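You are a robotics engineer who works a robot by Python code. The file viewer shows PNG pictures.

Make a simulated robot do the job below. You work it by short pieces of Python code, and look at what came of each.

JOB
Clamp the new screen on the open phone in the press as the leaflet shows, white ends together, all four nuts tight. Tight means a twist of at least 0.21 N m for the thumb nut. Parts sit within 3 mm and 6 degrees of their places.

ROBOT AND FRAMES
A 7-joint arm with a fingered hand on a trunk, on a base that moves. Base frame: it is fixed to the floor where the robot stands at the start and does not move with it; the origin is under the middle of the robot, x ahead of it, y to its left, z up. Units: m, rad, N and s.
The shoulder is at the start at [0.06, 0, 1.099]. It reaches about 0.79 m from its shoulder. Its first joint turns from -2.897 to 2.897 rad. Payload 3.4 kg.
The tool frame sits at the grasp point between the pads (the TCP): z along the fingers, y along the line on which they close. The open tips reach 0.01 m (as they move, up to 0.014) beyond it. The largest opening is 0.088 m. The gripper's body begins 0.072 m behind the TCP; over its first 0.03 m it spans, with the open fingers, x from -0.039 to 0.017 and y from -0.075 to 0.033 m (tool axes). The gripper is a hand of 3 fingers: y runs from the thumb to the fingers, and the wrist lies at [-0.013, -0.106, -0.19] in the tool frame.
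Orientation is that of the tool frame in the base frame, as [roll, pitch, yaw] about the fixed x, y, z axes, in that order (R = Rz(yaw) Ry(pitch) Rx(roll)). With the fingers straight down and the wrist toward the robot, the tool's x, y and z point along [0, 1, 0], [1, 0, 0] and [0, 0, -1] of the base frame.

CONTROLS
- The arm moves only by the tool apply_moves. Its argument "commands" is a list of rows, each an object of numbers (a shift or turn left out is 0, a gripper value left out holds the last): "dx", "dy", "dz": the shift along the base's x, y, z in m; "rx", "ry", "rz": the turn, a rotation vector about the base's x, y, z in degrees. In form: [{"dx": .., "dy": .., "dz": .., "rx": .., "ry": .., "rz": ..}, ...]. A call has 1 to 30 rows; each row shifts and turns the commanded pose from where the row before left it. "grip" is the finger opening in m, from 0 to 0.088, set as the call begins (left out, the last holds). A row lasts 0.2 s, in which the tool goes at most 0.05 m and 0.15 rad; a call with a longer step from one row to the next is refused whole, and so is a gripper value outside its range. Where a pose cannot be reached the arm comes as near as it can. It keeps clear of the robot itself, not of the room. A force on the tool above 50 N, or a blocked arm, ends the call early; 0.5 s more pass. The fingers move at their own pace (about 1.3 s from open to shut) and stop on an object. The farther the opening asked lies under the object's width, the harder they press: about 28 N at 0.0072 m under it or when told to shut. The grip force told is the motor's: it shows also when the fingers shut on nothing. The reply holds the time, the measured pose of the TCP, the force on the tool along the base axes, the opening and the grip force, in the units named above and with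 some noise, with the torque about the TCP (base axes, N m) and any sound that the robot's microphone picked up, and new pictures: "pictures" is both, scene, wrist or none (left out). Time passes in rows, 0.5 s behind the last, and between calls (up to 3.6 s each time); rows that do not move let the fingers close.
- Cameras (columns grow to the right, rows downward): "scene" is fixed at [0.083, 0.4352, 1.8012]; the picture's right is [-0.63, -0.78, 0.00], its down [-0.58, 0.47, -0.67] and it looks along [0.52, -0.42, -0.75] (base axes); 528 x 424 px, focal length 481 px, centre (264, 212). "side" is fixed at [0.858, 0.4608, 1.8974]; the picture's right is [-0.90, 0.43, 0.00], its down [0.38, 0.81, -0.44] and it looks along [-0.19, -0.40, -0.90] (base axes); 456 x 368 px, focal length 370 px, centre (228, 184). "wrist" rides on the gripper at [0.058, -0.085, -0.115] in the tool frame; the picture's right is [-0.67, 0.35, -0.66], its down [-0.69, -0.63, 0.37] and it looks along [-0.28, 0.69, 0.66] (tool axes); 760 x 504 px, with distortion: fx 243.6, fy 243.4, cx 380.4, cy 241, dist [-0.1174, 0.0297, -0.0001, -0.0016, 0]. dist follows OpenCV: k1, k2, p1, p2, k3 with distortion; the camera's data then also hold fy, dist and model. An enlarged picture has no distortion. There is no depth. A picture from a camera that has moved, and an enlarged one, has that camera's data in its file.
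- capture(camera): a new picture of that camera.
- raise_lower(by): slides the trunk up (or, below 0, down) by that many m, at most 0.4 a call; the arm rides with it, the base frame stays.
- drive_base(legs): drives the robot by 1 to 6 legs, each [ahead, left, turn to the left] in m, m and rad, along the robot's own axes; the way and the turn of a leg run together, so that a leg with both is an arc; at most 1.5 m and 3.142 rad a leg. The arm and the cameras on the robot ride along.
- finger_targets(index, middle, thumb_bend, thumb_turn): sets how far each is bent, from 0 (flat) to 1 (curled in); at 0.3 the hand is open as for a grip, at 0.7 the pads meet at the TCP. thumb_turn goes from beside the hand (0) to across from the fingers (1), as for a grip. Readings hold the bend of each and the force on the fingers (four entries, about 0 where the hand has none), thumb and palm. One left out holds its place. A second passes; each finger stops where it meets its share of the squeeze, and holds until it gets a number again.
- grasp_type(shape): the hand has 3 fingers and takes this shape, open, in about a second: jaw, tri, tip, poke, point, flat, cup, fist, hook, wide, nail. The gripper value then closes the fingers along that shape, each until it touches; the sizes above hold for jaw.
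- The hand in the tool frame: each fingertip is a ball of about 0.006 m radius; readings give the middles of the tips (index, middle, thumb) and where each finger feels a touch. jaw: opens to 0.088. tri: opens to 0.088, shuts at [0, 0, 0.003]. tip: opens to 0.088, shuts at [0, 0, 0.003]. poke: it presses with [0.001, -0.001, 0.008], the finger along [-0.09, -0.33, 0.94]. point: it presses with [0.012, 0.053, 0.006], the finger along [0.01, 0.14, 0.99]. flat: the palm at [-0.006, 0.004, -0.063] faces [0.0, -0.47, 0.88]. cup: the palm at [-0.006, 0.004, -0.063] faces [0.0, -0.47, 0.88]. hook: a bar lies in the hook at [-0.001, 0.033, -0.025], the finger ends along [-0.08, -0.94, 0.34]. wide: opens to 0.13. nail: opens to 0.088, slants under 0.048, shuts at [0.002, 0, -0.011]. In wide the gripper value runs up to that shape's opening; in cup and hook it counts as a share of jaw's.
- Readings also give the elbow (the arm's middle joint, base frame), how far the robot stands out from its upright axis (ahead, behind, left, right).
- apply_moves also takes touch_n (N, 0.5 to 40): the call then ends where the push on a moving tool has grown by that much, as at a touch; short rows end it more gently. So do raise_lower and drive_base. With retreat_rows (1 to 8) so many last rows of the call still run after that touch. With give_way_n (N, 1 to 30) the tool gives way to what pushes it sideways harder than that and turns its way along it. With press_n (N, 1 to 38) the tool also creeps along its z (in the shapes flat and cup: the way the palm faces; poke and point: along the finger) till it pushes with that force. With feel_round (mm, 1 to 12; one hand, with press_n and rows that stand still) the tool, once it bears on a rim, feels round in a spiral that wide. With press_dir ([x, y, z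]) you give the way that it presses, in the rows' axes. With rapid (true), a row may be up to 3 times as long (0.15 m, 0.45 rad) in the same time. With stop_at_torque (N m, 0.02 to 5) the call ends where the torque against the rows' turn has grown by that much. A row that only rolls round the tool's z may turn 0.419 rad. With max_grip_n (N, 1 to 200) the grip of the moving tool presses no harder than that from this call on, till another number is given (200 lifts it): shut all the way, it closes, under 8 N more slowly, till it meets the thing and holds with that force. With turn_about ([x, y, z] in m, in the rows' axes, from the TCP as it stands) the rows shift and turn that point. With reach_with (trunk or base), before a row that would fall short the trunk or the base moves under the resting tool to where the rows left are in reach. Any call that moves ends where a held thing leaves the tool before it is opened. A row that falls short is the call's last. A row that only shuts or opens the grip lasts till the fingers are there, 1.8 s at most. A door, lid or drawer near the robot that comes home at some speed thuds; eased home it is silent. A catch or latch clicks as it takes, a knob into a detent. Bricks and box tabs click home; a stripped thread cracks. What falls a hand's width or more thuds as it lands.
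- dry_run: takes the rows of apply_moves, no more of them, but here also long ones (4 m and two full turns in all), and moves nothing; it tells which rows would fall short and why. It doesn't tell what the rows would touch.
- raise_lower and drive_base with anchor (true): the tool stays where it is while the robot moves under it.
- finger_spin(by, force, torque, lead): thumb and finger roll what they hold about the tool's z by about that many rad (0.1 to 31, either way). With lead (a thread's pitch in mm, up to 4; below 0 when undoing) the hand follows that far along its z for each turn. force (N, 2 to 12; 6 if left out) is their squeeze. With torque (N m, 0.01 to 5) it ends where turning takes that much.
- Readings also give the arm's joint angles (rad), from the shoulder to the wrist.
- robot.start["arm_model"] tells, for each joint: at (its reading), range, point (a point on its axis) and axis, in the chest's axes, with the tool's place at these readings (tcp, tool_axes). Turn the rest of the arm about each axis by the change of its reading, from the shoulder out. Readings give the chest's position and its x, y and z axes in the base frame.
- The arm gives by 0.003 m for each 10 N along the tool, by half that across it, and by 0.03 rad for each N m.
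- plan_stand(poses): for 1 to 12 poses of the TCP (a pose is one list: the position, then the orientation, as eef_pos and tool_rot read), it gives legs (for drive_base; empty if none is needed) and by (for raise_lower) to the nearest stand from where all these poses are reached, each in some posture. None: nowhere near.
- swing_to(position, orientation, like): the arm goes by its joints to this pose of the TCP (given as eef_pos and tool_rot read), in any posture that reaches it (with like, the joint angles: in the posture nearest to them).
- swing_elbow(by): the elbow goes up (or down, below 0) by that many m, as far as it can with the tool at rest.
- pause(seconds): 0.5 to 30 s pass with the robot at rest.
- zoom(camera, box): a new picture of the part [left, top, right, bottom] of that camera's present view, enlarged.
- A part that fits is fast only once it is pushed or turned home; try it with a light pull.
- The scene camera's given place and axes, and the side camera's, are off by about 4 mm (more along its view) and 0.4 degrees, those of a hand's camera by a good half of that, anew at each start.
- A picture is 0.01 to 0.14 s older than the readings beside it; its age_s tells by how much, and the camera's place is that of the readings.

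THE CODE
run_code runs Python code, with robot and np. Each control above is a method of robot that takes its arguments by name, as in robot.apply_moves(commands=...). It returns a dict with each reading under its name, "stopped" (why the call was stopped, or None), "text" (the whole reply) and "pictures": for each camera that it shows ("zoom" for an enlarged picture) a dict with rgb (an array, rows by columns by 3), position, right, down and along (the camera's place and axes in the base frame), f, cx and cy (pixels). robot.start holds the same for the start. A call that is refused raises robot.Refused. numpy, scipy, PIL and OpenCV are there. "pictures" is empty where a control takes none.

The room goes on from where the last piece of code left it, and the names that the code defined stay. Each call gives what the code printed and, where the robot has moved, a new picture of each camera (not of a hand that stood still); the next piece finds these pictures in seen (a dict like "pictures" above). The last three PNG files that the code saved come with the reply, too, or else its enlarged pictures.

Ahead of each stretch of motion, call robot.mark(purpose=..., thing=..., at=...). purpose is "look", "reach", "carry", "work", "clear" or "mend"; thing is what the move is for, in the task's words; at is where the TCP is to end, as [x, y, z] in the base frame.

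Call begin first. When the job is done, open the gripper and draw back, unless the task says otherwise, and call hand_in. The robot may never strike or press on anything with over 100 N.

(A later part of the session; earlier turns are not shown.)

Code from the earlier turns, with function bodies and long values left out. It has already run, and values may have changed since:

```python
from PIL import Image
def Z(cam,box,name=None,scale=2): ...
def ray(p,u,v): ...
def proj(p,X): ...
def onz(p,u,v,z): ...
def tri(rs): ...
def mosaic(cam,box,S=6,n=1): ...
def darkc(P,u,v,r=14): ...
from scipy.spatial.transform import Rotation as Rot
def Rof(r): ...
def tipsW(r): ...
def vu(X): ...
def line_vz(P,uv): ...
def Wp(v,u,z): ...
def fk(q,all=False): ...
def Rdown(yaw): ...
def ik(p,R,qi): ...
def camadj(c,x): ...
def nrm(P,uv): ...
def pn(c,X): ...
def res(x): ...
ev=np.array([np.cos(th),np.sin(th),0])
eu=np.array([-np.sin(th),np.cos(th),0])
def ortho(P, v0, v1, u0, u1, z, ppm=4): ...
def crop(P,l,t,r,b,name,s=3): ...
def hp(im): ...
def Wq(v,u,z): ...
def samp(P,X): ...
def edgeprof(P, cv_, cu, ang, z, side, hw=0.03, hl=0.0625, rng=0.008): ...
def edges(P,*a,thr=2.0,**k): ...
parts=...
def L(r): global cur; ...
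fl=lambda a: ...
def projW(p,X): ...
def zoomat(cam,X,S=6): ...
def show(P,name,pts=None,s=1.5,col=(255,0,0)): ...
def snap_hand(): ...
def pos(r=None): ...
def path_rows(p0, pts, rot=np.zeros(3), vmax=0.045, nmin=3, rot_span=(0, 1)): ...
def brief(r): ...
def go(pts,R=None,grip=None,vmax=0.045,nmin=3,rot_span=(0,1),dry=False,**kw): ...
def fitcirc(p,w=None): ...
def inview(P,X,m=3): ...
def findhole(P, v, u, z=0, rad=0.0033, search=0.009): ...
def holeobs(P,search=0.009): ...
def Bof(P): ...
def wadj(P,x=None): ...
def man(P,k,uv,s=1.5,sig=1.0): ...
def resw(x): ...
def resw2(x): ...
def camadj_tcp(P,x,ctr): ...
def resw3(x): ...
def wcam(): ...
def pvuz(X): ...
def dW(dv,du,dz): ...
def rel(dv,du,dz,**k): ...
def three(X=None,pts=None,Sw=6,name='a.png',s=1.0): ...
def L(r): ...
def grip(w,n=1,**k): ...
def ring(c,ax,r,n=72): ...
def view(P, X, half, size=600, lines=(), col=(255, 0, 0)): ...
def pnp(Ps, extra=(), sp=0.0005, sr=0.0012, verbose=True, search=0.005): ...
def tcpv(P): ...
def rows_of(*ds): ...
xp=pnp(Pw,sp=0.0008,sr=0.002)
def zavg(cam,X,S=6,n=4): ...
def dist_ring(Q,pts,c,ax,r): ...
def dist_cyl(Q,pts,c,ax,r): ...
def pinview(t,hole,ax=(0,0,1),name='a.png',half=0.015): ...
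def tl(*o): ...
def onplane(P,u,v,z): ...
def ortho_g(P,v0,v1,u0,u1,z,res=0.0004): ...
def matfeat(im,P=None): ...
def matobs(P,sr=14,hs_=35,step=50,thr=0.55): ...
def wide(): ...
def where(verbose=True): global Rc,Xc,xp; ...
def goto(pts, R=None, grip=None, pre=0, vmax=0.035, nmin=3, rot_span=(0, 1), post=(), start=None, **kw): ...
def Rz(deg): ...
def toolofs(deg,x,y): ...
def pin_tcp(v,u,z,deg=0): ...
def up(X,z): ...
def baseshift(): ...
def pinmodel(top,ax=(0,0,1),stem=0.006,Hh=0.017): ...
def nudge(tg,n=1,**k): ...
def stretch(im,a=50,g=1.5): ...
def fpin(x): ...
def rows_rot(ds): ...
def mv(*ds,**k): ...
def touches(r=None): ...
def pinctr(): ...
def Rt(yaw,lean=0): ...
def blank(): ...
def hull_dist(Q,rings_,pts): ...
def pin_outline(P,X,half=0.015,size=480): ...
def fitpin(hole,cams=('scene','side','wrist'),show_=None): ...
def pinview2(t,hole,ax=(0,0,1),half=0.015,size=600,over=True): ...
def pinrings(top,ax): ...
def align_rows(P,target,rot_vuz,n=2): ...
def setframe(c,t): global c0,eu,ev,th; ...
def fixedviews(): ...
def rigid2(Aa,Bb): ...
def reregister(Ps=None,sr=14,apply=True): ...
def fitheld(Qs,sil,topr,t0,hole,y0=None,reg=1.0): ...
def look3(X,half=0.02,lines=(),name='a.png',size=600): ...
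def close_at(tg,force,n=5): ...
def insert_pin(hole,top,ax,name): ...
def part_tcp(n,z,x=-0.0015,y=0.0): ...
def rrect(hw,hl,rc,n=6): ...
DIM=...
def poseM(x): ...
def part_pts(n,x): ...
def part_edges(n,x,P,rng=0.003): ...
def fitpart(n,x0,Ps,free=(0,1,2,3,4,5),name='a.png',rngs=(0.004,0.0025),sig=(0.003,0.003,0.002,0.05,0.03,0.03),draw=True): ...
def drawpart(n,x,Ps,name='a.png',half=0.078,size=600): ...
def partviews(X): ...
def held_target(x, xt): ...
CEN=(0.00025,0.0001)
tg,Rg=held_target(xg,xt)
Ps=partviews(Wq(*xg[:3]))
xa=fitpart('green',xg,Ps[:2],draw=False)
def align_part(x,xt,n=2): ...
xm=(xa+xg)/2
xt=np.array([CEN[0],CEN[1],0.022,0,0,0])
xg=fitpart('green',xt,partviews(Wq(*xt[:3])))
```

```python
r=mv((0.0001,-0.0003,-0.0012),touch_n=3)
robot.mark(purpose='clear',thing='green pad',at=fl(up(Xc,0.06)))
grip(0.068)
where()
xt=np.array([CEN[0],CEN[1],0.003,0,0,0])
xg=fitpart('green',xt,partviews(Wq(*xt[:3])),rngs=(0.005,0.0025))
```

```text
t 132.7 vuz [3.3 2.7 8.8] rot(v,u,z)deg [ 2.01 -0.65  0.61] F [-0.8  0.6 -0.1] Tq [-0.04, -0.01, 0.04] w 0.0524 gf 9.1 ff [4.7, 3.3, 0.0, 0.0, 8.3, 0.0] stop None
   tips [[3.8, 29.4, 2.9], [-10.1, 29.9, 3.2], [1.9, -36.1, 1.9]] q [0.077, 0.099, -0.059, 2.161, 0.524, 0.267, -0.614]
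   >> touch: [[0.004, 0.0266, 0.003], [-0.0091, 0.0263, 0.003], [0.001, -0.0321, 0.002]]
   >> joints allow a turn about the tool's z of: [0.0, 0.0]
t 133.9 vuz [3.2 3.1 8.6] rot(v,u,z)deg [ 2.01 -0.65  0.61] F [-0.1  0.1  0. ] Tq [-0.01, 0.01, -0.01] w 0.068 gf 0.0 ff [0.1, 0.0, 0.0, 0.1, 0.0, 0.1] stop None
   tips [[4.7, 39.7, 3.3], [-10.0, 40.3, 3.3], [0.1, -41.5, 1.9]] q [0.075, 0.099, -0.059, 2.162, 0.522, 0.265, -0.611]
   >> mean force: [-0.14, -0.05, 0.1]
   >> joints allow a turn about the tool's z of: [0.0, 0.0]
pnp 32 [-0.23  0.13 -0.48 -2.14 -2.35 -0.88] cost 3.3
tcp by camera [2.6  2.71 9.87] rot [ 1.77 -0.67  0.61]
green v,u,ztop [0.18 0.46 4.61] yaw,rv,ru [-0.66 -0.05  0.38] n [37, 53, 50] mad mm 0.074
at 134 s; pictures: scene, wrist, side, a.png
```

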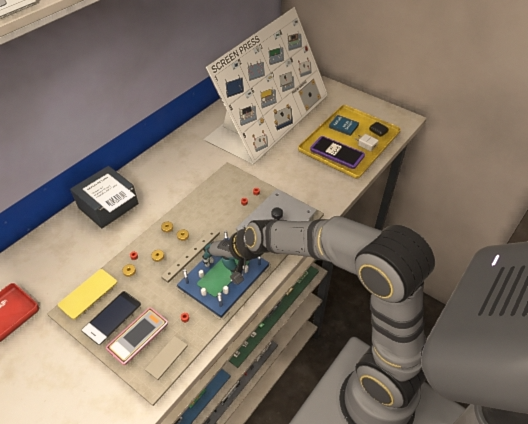

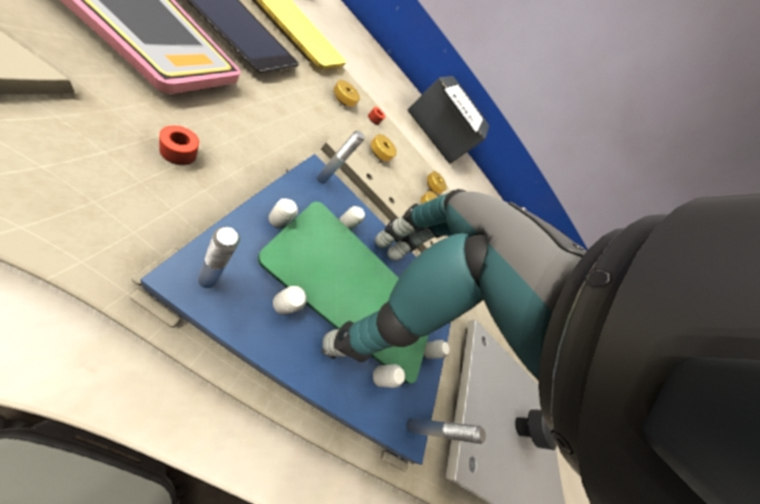

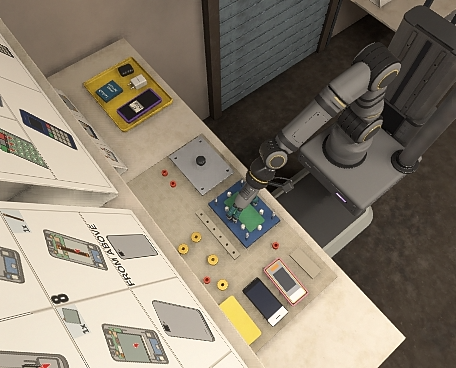

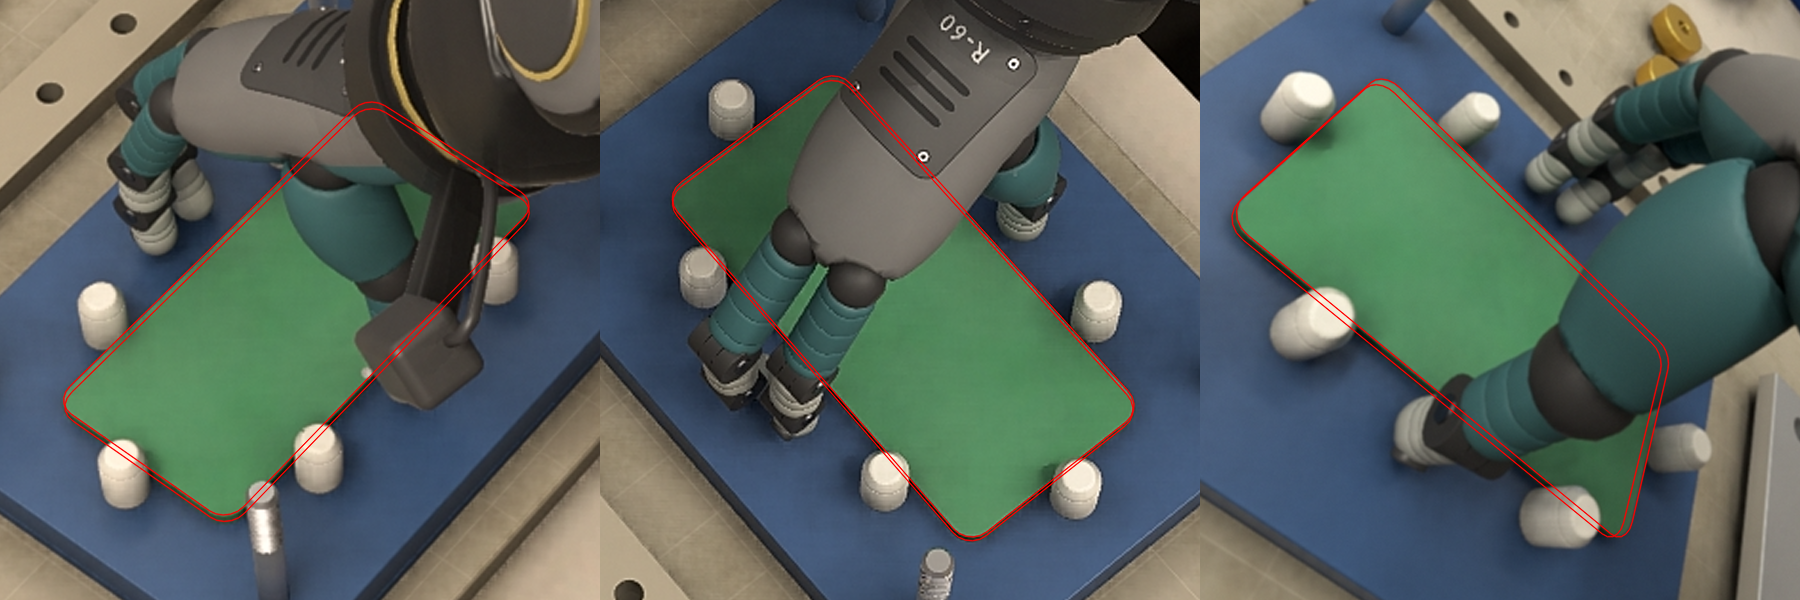

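```python
X=Wq(-0.0365,0.2275,-0.008)
Ps=[zavg('scene',X,n=2),zavg('side',X,n=2)]
ims=[ortho(P,-0.065,-0.008,0.175,0.28,-0.008,5) for P in Ps]
X2=Wq(-0.03,0.055,0.003)
a=view(camadj(zavg('wrist',X2,n=1),xp),X2,0.012,570)[0]
Image.fromarray(np.hstack([np.vstack(ims)[:570],a[:np.vstack(ims).shape[0]]])).save('a.png')
```

```text
at 134 s; pictures: a.png
```

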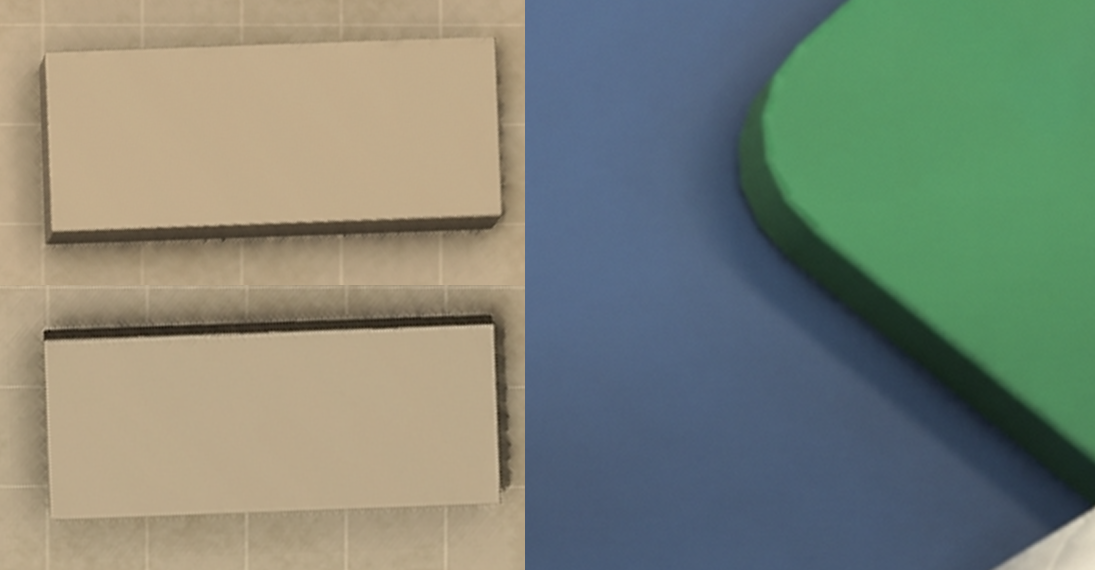

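```python
pv,pu,pa,pz_=parts['phone']
tg=part_tcp('phone',0.022,y=0.0)
robot.mark(purpose='reach',thing='open phone',at=fl(up(tg,0.001)))
goto([up(Xc,0.05),up(Xc,0.08)+dW(0,0.01,0),up(Xc,0.082)+dW(0.02,0.12,0),up(tg,0.06),tg],Rt(np.degrees(pa),-0.8),vmax=0.042,rot_span=(0.15,0.85),grip=0.067)
where();print(pvuz(tg)*1000)
xph=fitpart('phone',[pv,pu,pz_,pa,0,0],partviews(Wq(pv,pu,pz_)))
xg=fitpart('green',xg,partviews(Wq(*xg[:3]))[:2],draw=False)
```

```text
t 136.9 vuz [ 46.  229.4  23.6] rot(v,u,z)deg [-0.13 -1.12 -2.07] F [0.9 0.1 0.3] Tq [-0.02, 0.0, 0.01] w 0.0665 gf 0.0 ff [0.0, 0.0, 0.1, 0.0, 0.0, 0.0] stop None
   tips [[4.9, 38.9, 3.7], [-10.0, 40.3, 3.3], [0.4, -41.3, 1.6]] q [-0.436, 0.363, 0.08, 1.763, -0.723, 0.532, 1.063]
   >> joints allow a turn about the tool's z of: [1.745, -2.269]
pnp 8 [-1.37 -0.06 -0.86 -1.84 -2.33  0.29] cost 2.3
tcp by camera [ 46.78 229.32  22.11] rot [-0.45 -1.08 -2.01]
[ 45.4523 229.6991  22.    ]
phone v,u,ztop [ 45.04 228.41   1.02] yaw,rv,ru [-1.94 -0.14 -0.92] n [39, 57, 56] mad mm 0.075
green v,u,ztop [0.2  0.47 4.51] yaw,rv,ru [-0.59 -0.03  0.25] n [40, 72] mad mm 0.061
at 137 s; pictures: scene, wrist, side, a.png
```

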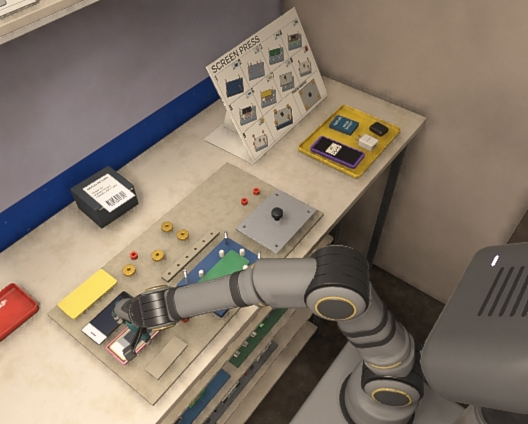

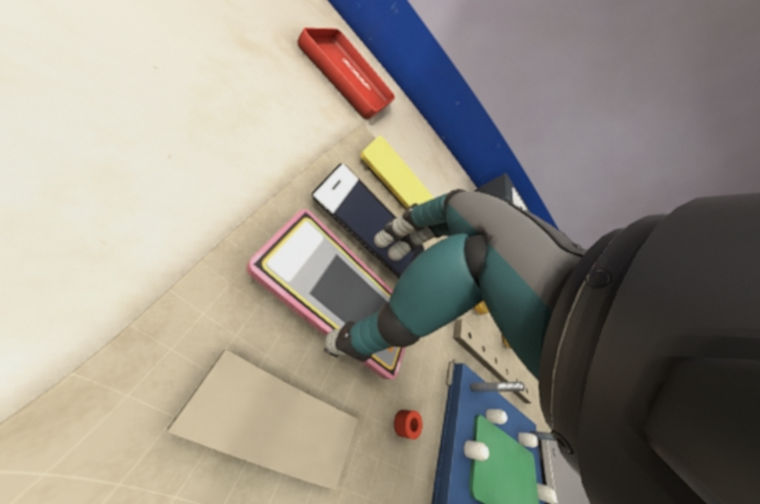

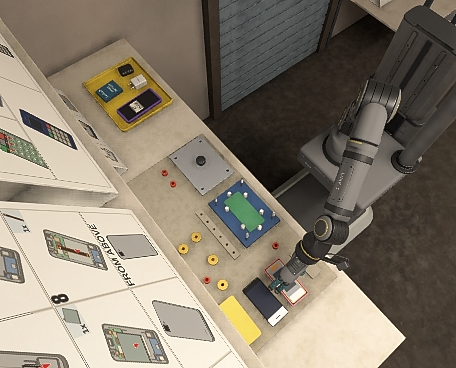

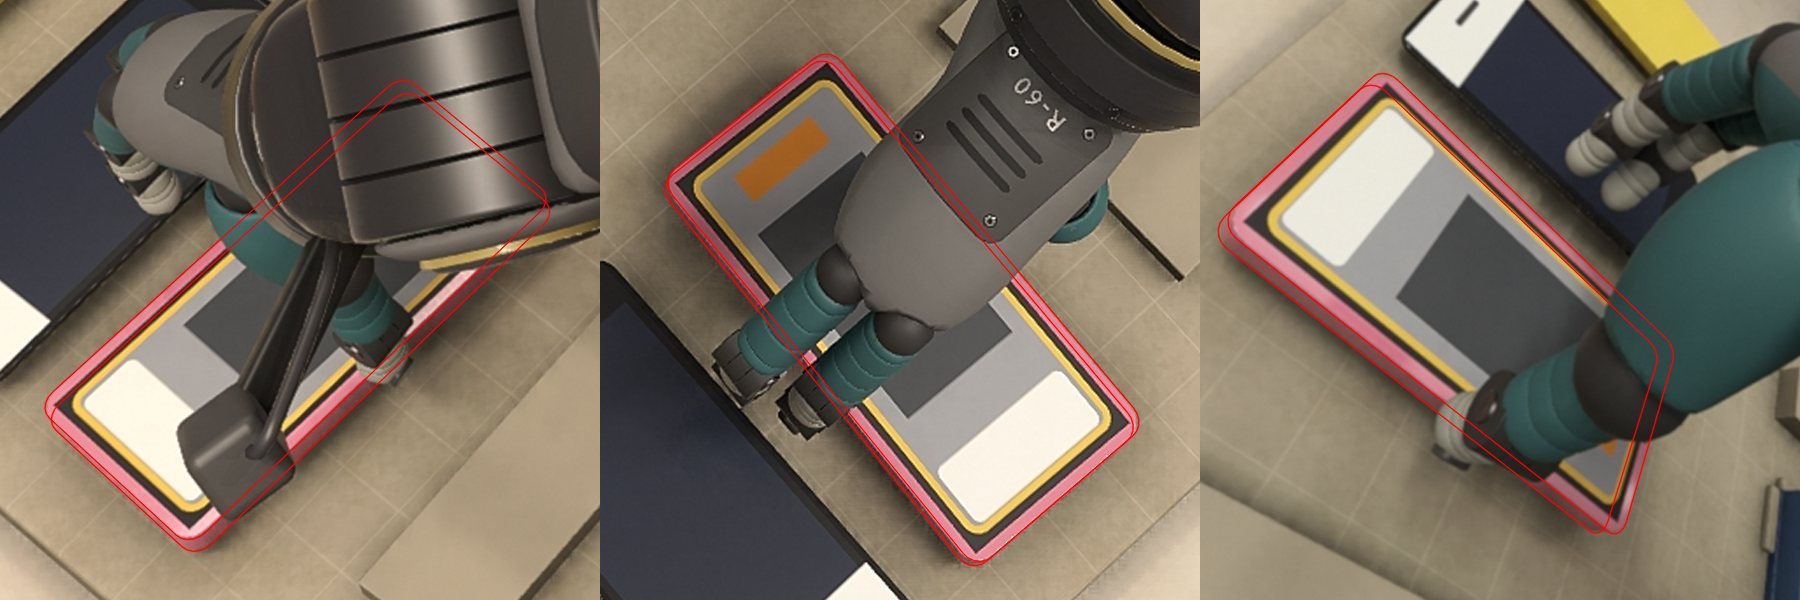

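```python
Ps=partviews(Wq(pv,pu,pz_))
for tt in (0.0075,0.008,0.0085):
    DIM['phone']=(0.0295,0.062,0.005,tt);x_=fitpart('phone',[pv,pu,pz_,pa,0,0],Ps,draw=False)
DIM['phone']=(0.0295,0.062,0.005,0.008)
tg=part_tcp('phone',0.0003,y=0.0002)
goto([up(tg,0.012),tg],Rt(np.degrees(pa),-1.0),vmax=0.012)
where();print(pvuz(tg)*1000)
grip(0.0,max_grip_n=14)
where()
print([np.round(pvuz(Xc+Rc@np.array(p))*1000,1) for p in cur['fingertips']],[np.round(pvuz(Xc+Rc@np.array(p))*1000,1) for p in touches() if p])
xph=fitpart('phone',[pv,pu,pz_,pa,0,0],partviews(Wq(pv,pu,pz_)))
```

```text
phone v,u,ztop [ 45.09 228.4    1.2 ] yaw,rv,ru [-1.95 -0.01 -0.38] n [39, 57, 56] mad mm 0.07
phone v,u,ztop [ 45.17 228.39   1.37] yaw,rv,ru [-1.94  0.11  0.16] n [39, 56, 56] mad mm 0.081
phone v,u,ztop [ 45.23 228.38   1.57] yaw,rv,ru [-1.93  0.21  0.73] n [39, 56, 56] mad mm 0.095
t 137.9 vuz [ 45.6 230.2  -0.1] rot(v,u,z)deg [-0.13 -1.12 -2.07] F [-0.   0.2 -0.7] Tq [-0.02, 0.0, -0.03] w 0.0665 gf 0.1 ff [0.0, 0.1, 0.0, 0.0, 0.0, 0.1] stop None
   tips [[4.9, 38.9, 3.7], [-10.0, 40.3, 3.3], [0.4, -41.3, 1.6]] q [-0.468, 0.398, 0.045, 1.791, -0.78, 0.483, 1.14]
   >> joints allow a turn about the tool's z of: [1.745, -2.443]
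pnp 5 [ 0.9  -0.71  0.58 -0.93 -1.01 -0.39] cost 1.3
tcp by camera [ 45.17 229.59   0.91] rot [-0.29 -1.03 -2.05]
[ 45.2525 229.7061   0.3   ]
t 139.2 vuz [ 45.4 230.4  -0.2] rot(v,u,z)deg [-0.3  -1.   -2.07] F [ 0.3 -0.4 -0.7] Tq [0.01, 0.02, 0.0] w 0.0535 gf 13.8 ff [8.6, 4.6, 0.0, 0.1, 13.1, 0.0] stop None
   tips [[4.6, 32.8, 2.4], [-8.6, 33.1, 2.8], [-1.0, -33.4, 2.9]] q [-0.468, 0.396, 0.045, 1.792, -0.78, 0.483, 1.14]
   >> mean force: [0.0, -0.13, 0.33]
   >> touch: [[0.0048, 0.0292, 0.0031], [-0.0093, 0.0293, 0.0031], [-0.0002, -0.03, 0.0033]]
   >> joints allow a turn about the tool's z of: [1.745, -2.443]
pnp 5 [ 0.81 -0.59  0.52 -0.82 -1.01 -0.49] cost 1.2
tcp by camera [ 44.93 229.87   0.79] rot [-0.26 -1.02 -2.02]
[array([ 77.9, 233.3,  -1. ]), array([ 77.8, 220.1,  -1.4]), array([ 11.6, 230. ,  -2.7])] [array([ 74.3, 233.6,  -1.8]), array([ 73.9, 219.5,  -1.7]), array([ 15. , 230.7,  -3. ])]
phone v,u,ztop [ 45.16 228.62   1.52] yaw,rv,ru [-1.67  0.39  0.13] n [28, 57, 54] mad mm 0.12
at 139 s; pictures: scene, wrist, side, a.png
```

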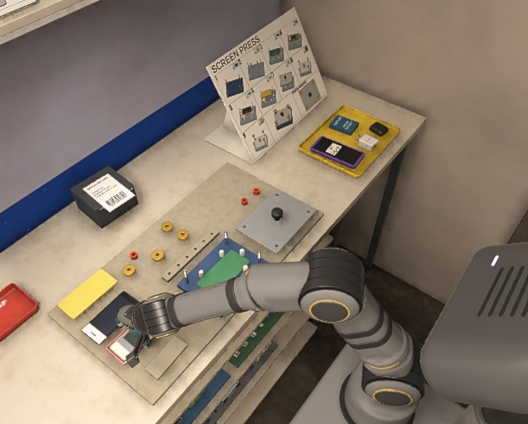

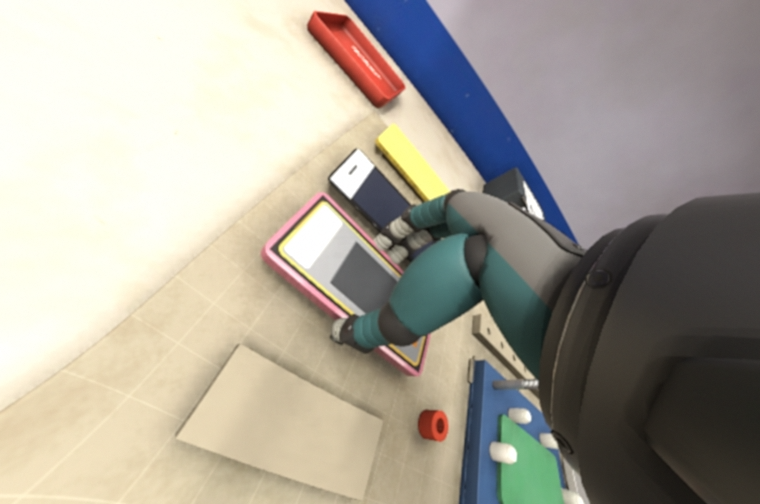

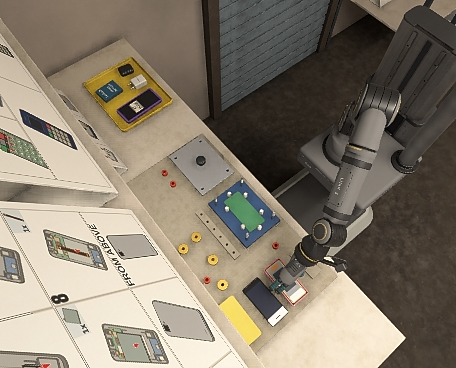

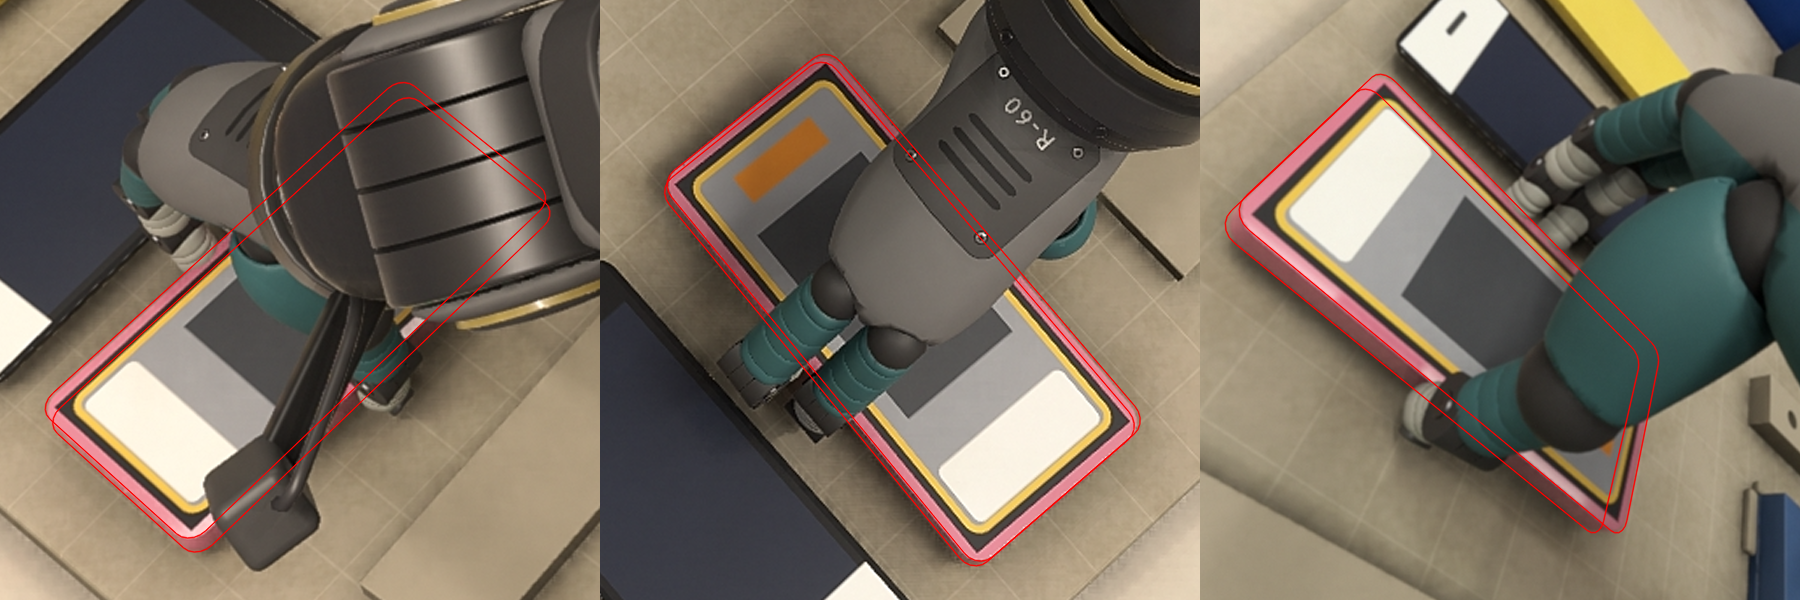

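```python
DIM['phone']=(0.0295,0.062,0.005,0.0078)
xt=np.array([CEN[0]+0.0005,CEN[1]+0.0003,0.030,0,0,0])
tg,Rg=held_target(xph,xt)
robot.mark(purpose='carry',thing='open phone',at=fl(up(tg,0.013)))
goto([up(Xc,0.035),up(Xc,0.078),up(tg,0.082)+dW(0.005,0.03,0),up(tg,0.07),tg],Rg,vmax=0.04,rot_span=(0.15,0.8))
where()
Ps=partviews(Wq(*xt[:3]))
xph=fitpart('phone',xt,Ps,rngs=(0.005,0.003,0.002))
xa=fitpart('phone',xph,Ps[:2],draw=False,rngs=(0.002,))
```

```text
t 142.5 vuz [ 0.8  1.3 27.9] rot(v,u,z)deg [-0.29 -1.01 -0.58] F [-0.4  0.2 -0.8] Tq [0.01, -0.01, 0.02] w 0.0536 gf 14.0 ff [8.5, 4.6, 0.0, 0.0, 13.3, 0.0] stop None
   tips [[4.7, 32.1, 2.2], [-9.9, 32.7, 3.2], [-0.2, -33.7, 2.8]] q [0.019, 0.04, -0.093, 2.164, 0.26, 0.284, -0.344]
   >> touch: [[0.0046, 0.0289, 0.0028], [-0.0096, 0.0287, 0.0029], [0.0003, -0.0299, 0.0031]]
   >> joints allow a turn about the tool's z of: [0.0, 0.0]
pnp 37 [-0.81  0.93 -0.89 -3.67 -1.21 -1.72] cost 5.3
tcp by camera [-0.32  1.04 28.59] rot [-0.45 -1.15 -0.6 ]
phone v,u,ztop [-0.3  -0.24 29.02] yaw,rv,ru [-0.75  0.21 -0.78] n [44, 53, 54] mad mm 0.114
phone v,u,ztop [-0.26 -0.34 29.11] yaw,rv,ru [-0.7  -0.18 -0.75] n [44, 53] mad mm 0.132
at 143 s; pictures: scene, wrist, side, a.png
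```

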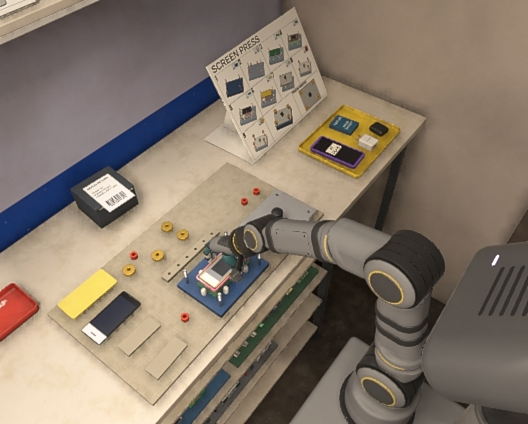

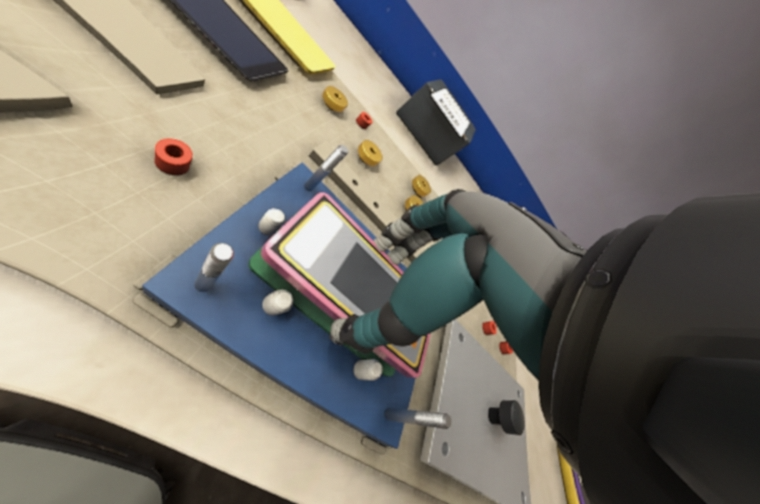

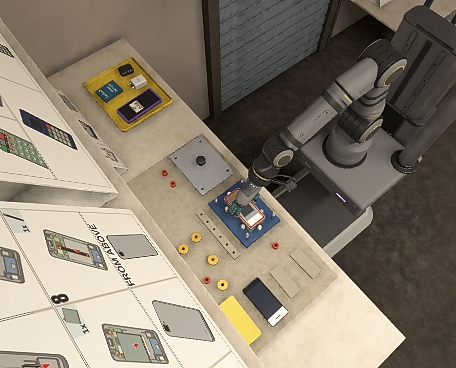

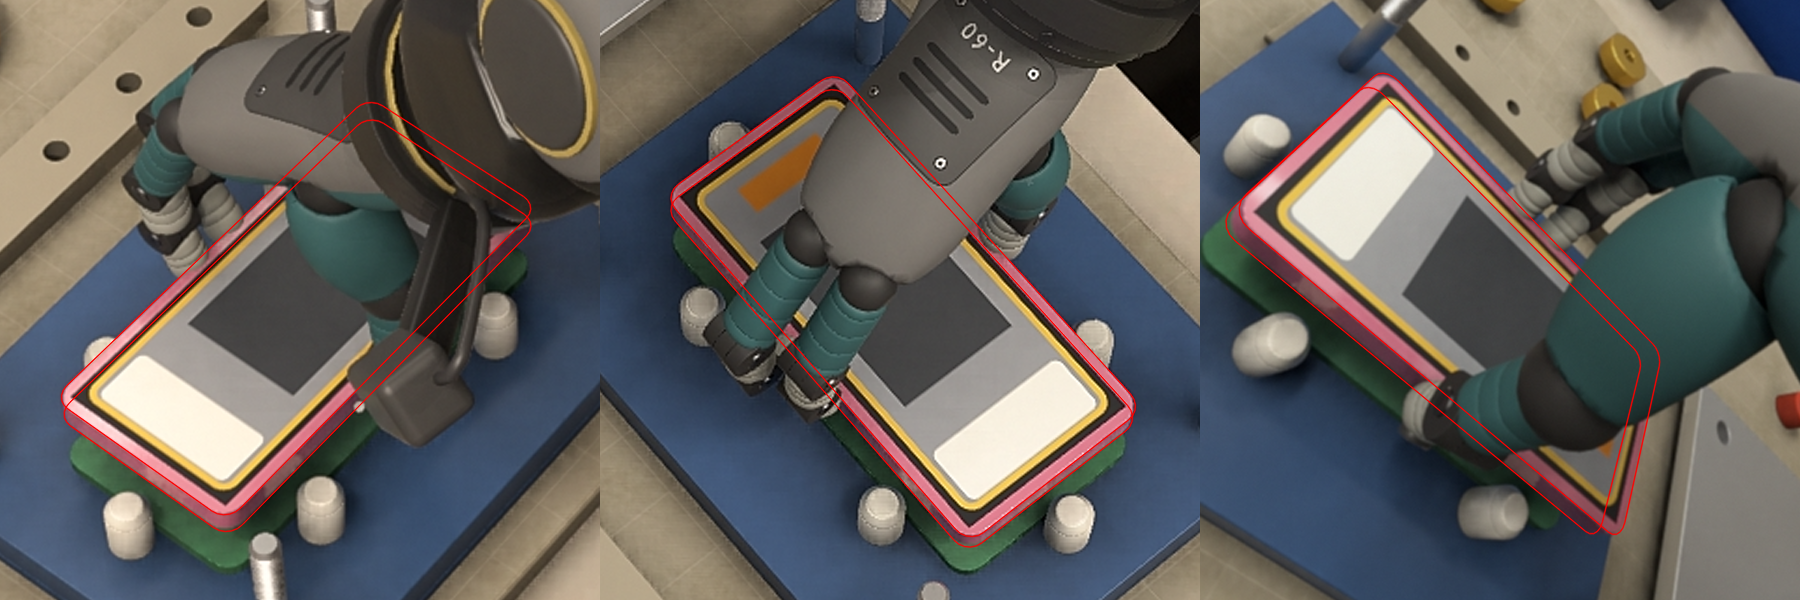

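```python
xm=(xa+xph)/2
xt=np.array([CEN[0],CEN[1],0.026,0,0,0])
r=mv(*align_part(xm,xt),(0,0,-0.003),(0,0,-0.0035),(0,0,-0.003),(0,0,-0.002),(0,0,-0.0015),(0,0,-0.0015),touch_n=4)
where()
xt[2]=pvuz(Xc)[2]+0.0004
xph=fitpart('phone',xt,partviews(Wq(*xt[:3])),rngs=(0.003,0.002))
```

```text
t 144.5 vuz [ 1.4  2.3 11.7] rot(v,u,z)deg [-0.29 -0.43 -0.01] F [ 0.8  0.1 -0.9] Tq [0.02, -0.03, 0.0] w 0.0536 gf 14.3 ff [8.7, 4.6, 0.1, 0.1, 13.3, 0.0] stop None
   tips [[4.7, 32.1, 2.2], [-9.9, 32.7, 3.2], [-0.2, -33.7, 2.8]] q [0.035, 0.084, -0.079, 2.171, 0.328, 0.25, -0.419]
   >> touch: [[0.0052, 0.0292, 0.0026], [-0.0095, 0.0291, 0.0027], [-0.0003, -0.0304, 0.0032]]
   >> joints allow a turn about the tool's z of: [0.0, 0.0]
pnp 36 [-0.34  0.04 -0.45 -2.46 -2.29 -0.29] cost 4.4
tcp by camera [ 0.46  1.89 11.42] rot [-0.46 -0.48 -0.04]
phone v,u,ztop [ 0.21  0.5  12.77] yaw,rv,ru [-0.32  0.15  0.57] n [37, 53, 49] mad mm 0.178
at 145 s; pictures: scene, wrist, side, a.png
```

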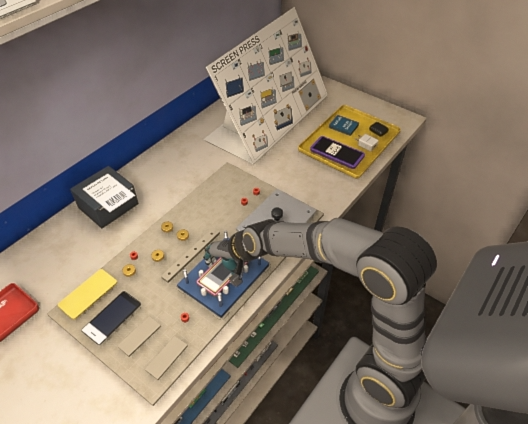

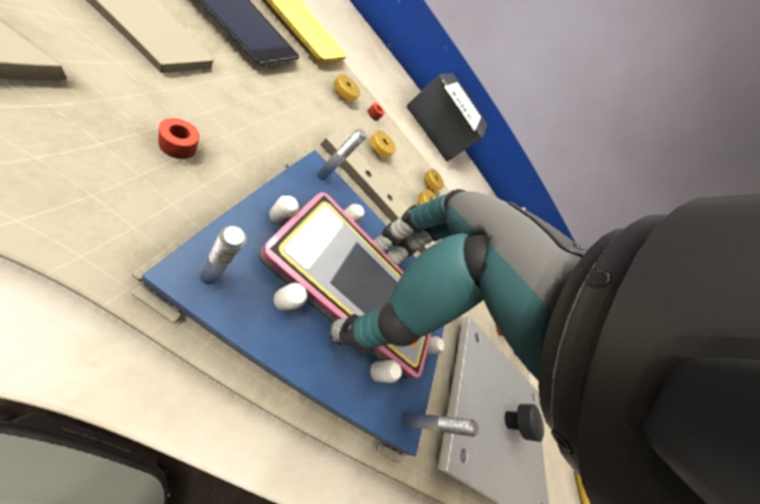

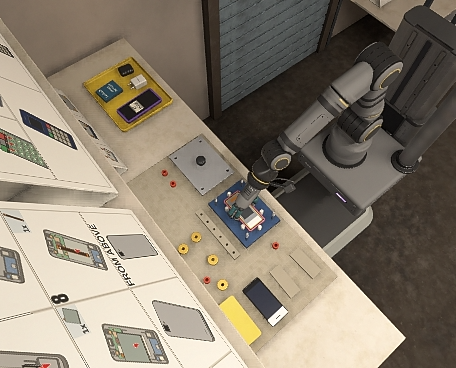

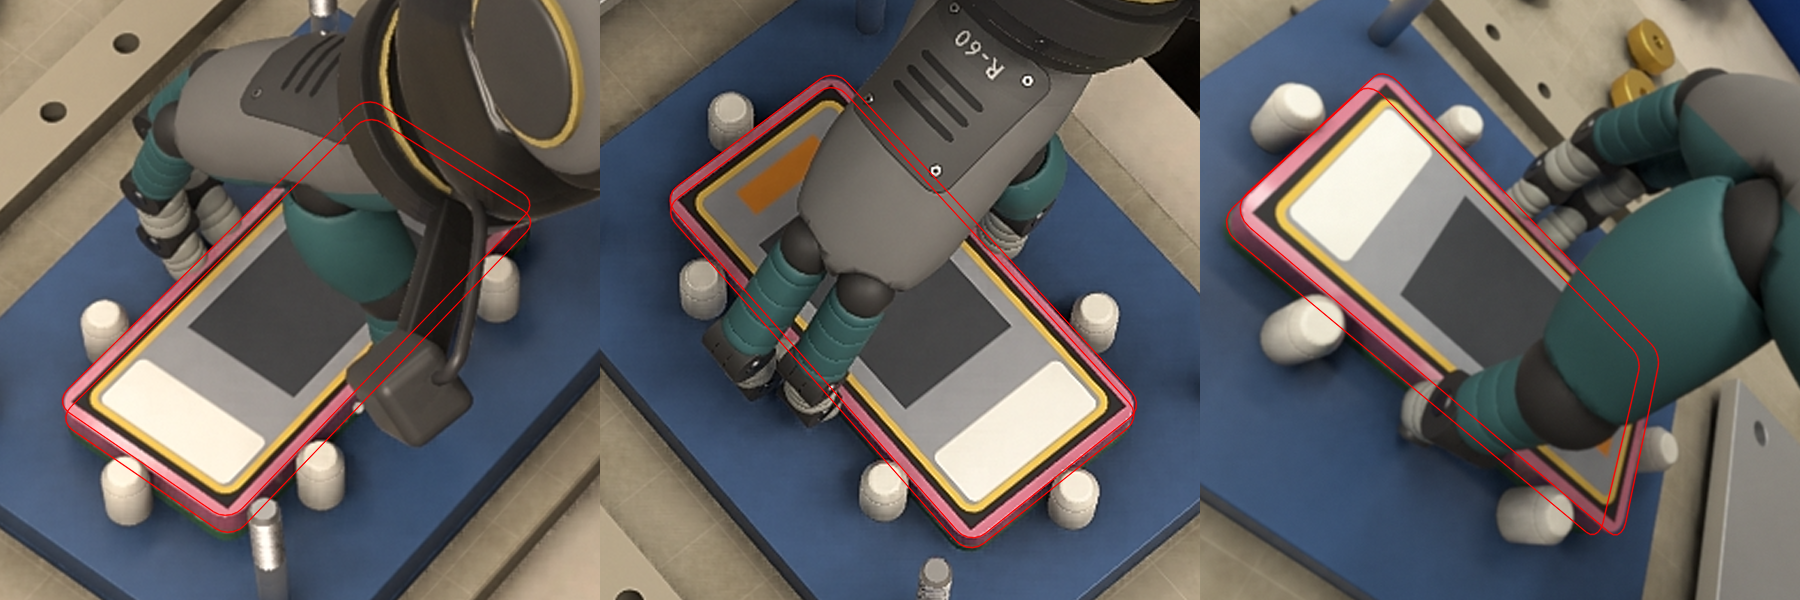

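```python
r=mv((0,-0.0002,-0.0008),(0,0,-0.0006),touch_n=2.5)
robot.mark(purpose='clear',thing='open phone',at=fl(up(Xc,0.06)))
grip(0.068)
where()
xt[2]=0.012
Ps=partviews(Wq(*xt[:3]))
xph=fitpart('phone',xt,Ps,rngs=(0.003,0.002))
```

```text
t 145.1 vuz [ 1.5  2.1 11.4] rot(v,u,z)deg [-0.29 -0.55 -0.12] F [-0.1  1.3  1.6] Tq [-0.01, -0.06, -0.01] w 0.0536 gf 14.5 ff [8.5, 4.9, 0.0, 0.0, 13.6, 0.0] stop None
   tips [[4.7, 32.1, 2.2], [-9.9, 32.7, 3.2], [-0.9, -34.2, 3.0]] q [0.037, 0.086, -0.077, 2.171, 0.333, 0.248, -0.424]
   >> touch: [[0.0048, 0.0297, 0.0031], [-0.0097, 0.029, 0.0033], [-0.0011, -0.0303, 0.0033]]
   >> joints allow a turn about the tool's z of: [0.0, 0.0]
t 146.3 vuz [0.  2.2 8.8] rot(v,u,z)deg [-0.29 -0.43 -0.01] F [0.7 0.  0.1] Tq [-0.01, 0.03, 0.01] w 0.0682 gf 0.0 ff [0.0, 0.0, 0.0, 0.1, 0.1, 0.0] stop None
   tips [[4.9, 39.4, 2.8], [-9.9, 40.2, 2.9], [-1.2, -41.2, 2.4]] q [0.037, 0.089, -0.077, 2.171, 0.335, 0.246, -0.426]
   >> mean force: [-0.1, -0.05, 1.12]
   >> joints allow a turn about the tool's z of: [0.0, 0.0]
pnp 34 [ 0.55 -0.03  0.06 -1.87 -1.66  0.4 ] cost 3.1
tcp by camera [0.5  1.87 9.52] rot [-0.48 -0.39 -0.01]
phone v,u,ztop [ 0.18  0.22 12.83] yaw,rv,ru [ 0.28 -0.06 -0.1 ] n [36, 56, 50] mad mm 0.193
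at 146 s; pictures: scene, wrist, side, a.png
```

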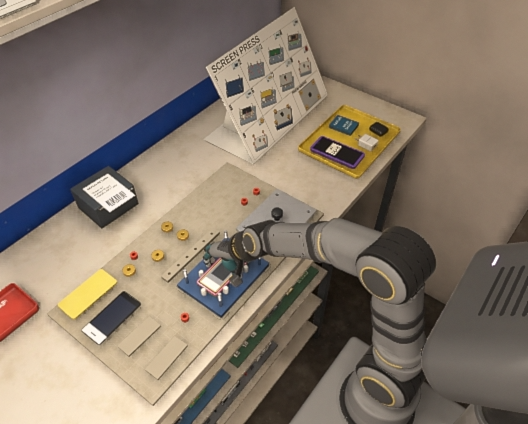

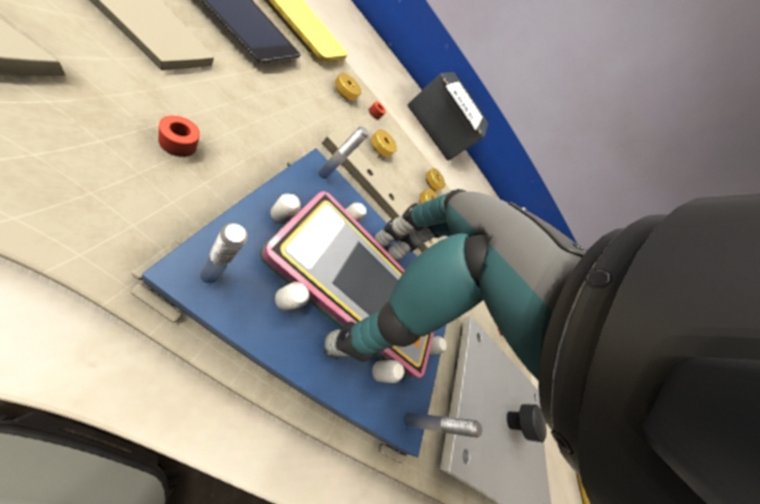

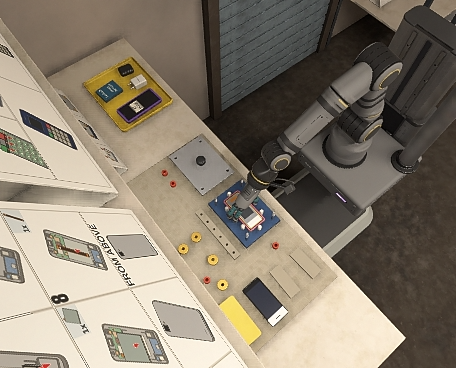

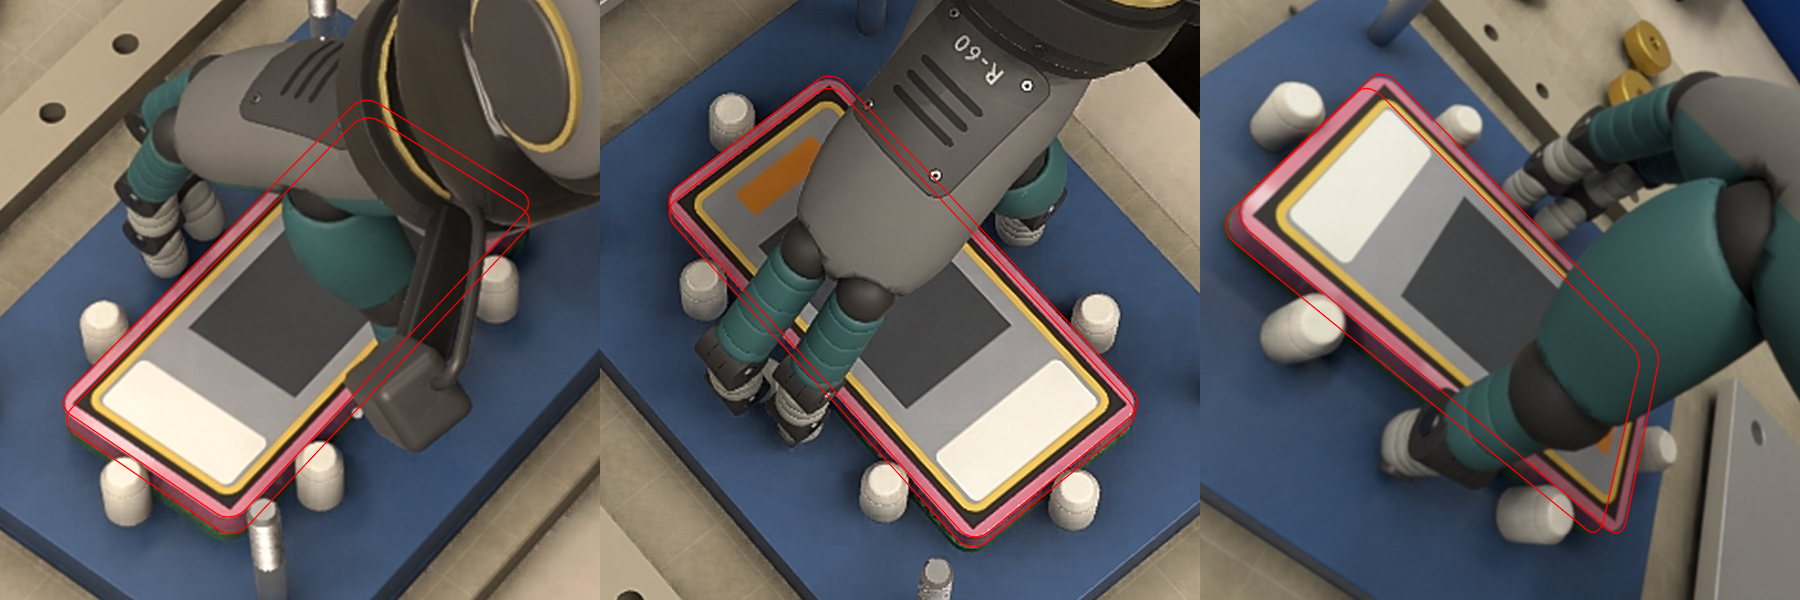

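```python
sv,su,sa,sz_=parts['screen']
tg=part_tcp('screen',0.020,y=0.0)
robot.mark(purpose='reach',thing='new screen',at=fl(up(tg,-0.002)))
goto([up(Xc,0.05),up(Xc,0.08)+dW(0,0.01,0),up(Xc,0.082)+dW(0.05,0.12,0),up(tg,0.06),tg+dW(-0.001,0,0)],Rt(np.degrees(sa),-0.5),vmax=0.042,rot_span=(0.15,0.85))
where();print(pvuz(tg)*1000)
Ps=partviews(Wq(sv,su,sz_))
for dm in ((0.0295,0.062,0.005,0.003),(0.029,0.0615,0.005,0.003),(0.029,0.0615,0.005,0.002)):
    DIM['screen']=dm;xs=fitpart('screen',[sv,su,sz_,sa,0,0],Ps,rngs=(0.003,0.002))
X2=Wq(sv-0.027,su+0.055,-0.005)
Image.fromarray(np.hstack([stretch(view(P,X2,0.012,500)[0],0,1.8) for P in (zavg('scene',X2,n=2),camadj(zavg('wrist',X2,n=1),xp))])).save('b.png')
x_=fitpart('phone',xph,partviews(Wq(*xph[:3]))[:2],rngs=(0.002,),draw=False)
```

```text
t 149.9 vuz [123.4 232.   19.2] rot(v,u,z)deg [-0.28 -0.44  1.25] F [-0.  -0.1 -1.2] Tq [0.0, -0.01, 0.0] w 0.0682 gf 0.1 ff [0.0, 0.0, 0.0, 0.1, 0.0, 0.0] stop None
   tips [[4.9, 39.4, 2.8], [-9.9, 40.2, 2.9], [-0.2, -41.0, 3.0]] q [-0.422, 0.623, -0.005, 1.37, -0.429, 0.576, 0.674]
   >> joints allow a turn about the tool's z of: [1.047, -1.396]
pnp 41 [ 0.38  0.06 -0.73 -2.09 -2.83 -0.53] cost 4.5
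tcp by camera [123.87 232.22  19.48] rot [-0.48 -0.43  1.29]
[123.7738 232.4998  20.    ]
screen v,u,ztop [123.73 230.7   -5.68] yaw,rv,ru [ 0.98 -0.27 -1.15] n [34, 39, 41] mad mm 0.185
screen v,u,ztop [123.95 230.55  -4.63] yaw,rv,ru [0.98 0.36 0.53] n [12, 34, 28] mad mm 0.114
screen v,u,ztop [123.82 230.54  -4.69] yaw,rv,ru [1.11 0.35 0.13] n [12, 33, 28] mad mm 0.1
phone v,u,ztop [ 0.36  0.05 13.02] yaw,rv,ru [0.29 0.04 0.47] n [16, 76] mad mm 0.109
at 150 s; pictures: scene, wrist, side, a.png, b.png
```

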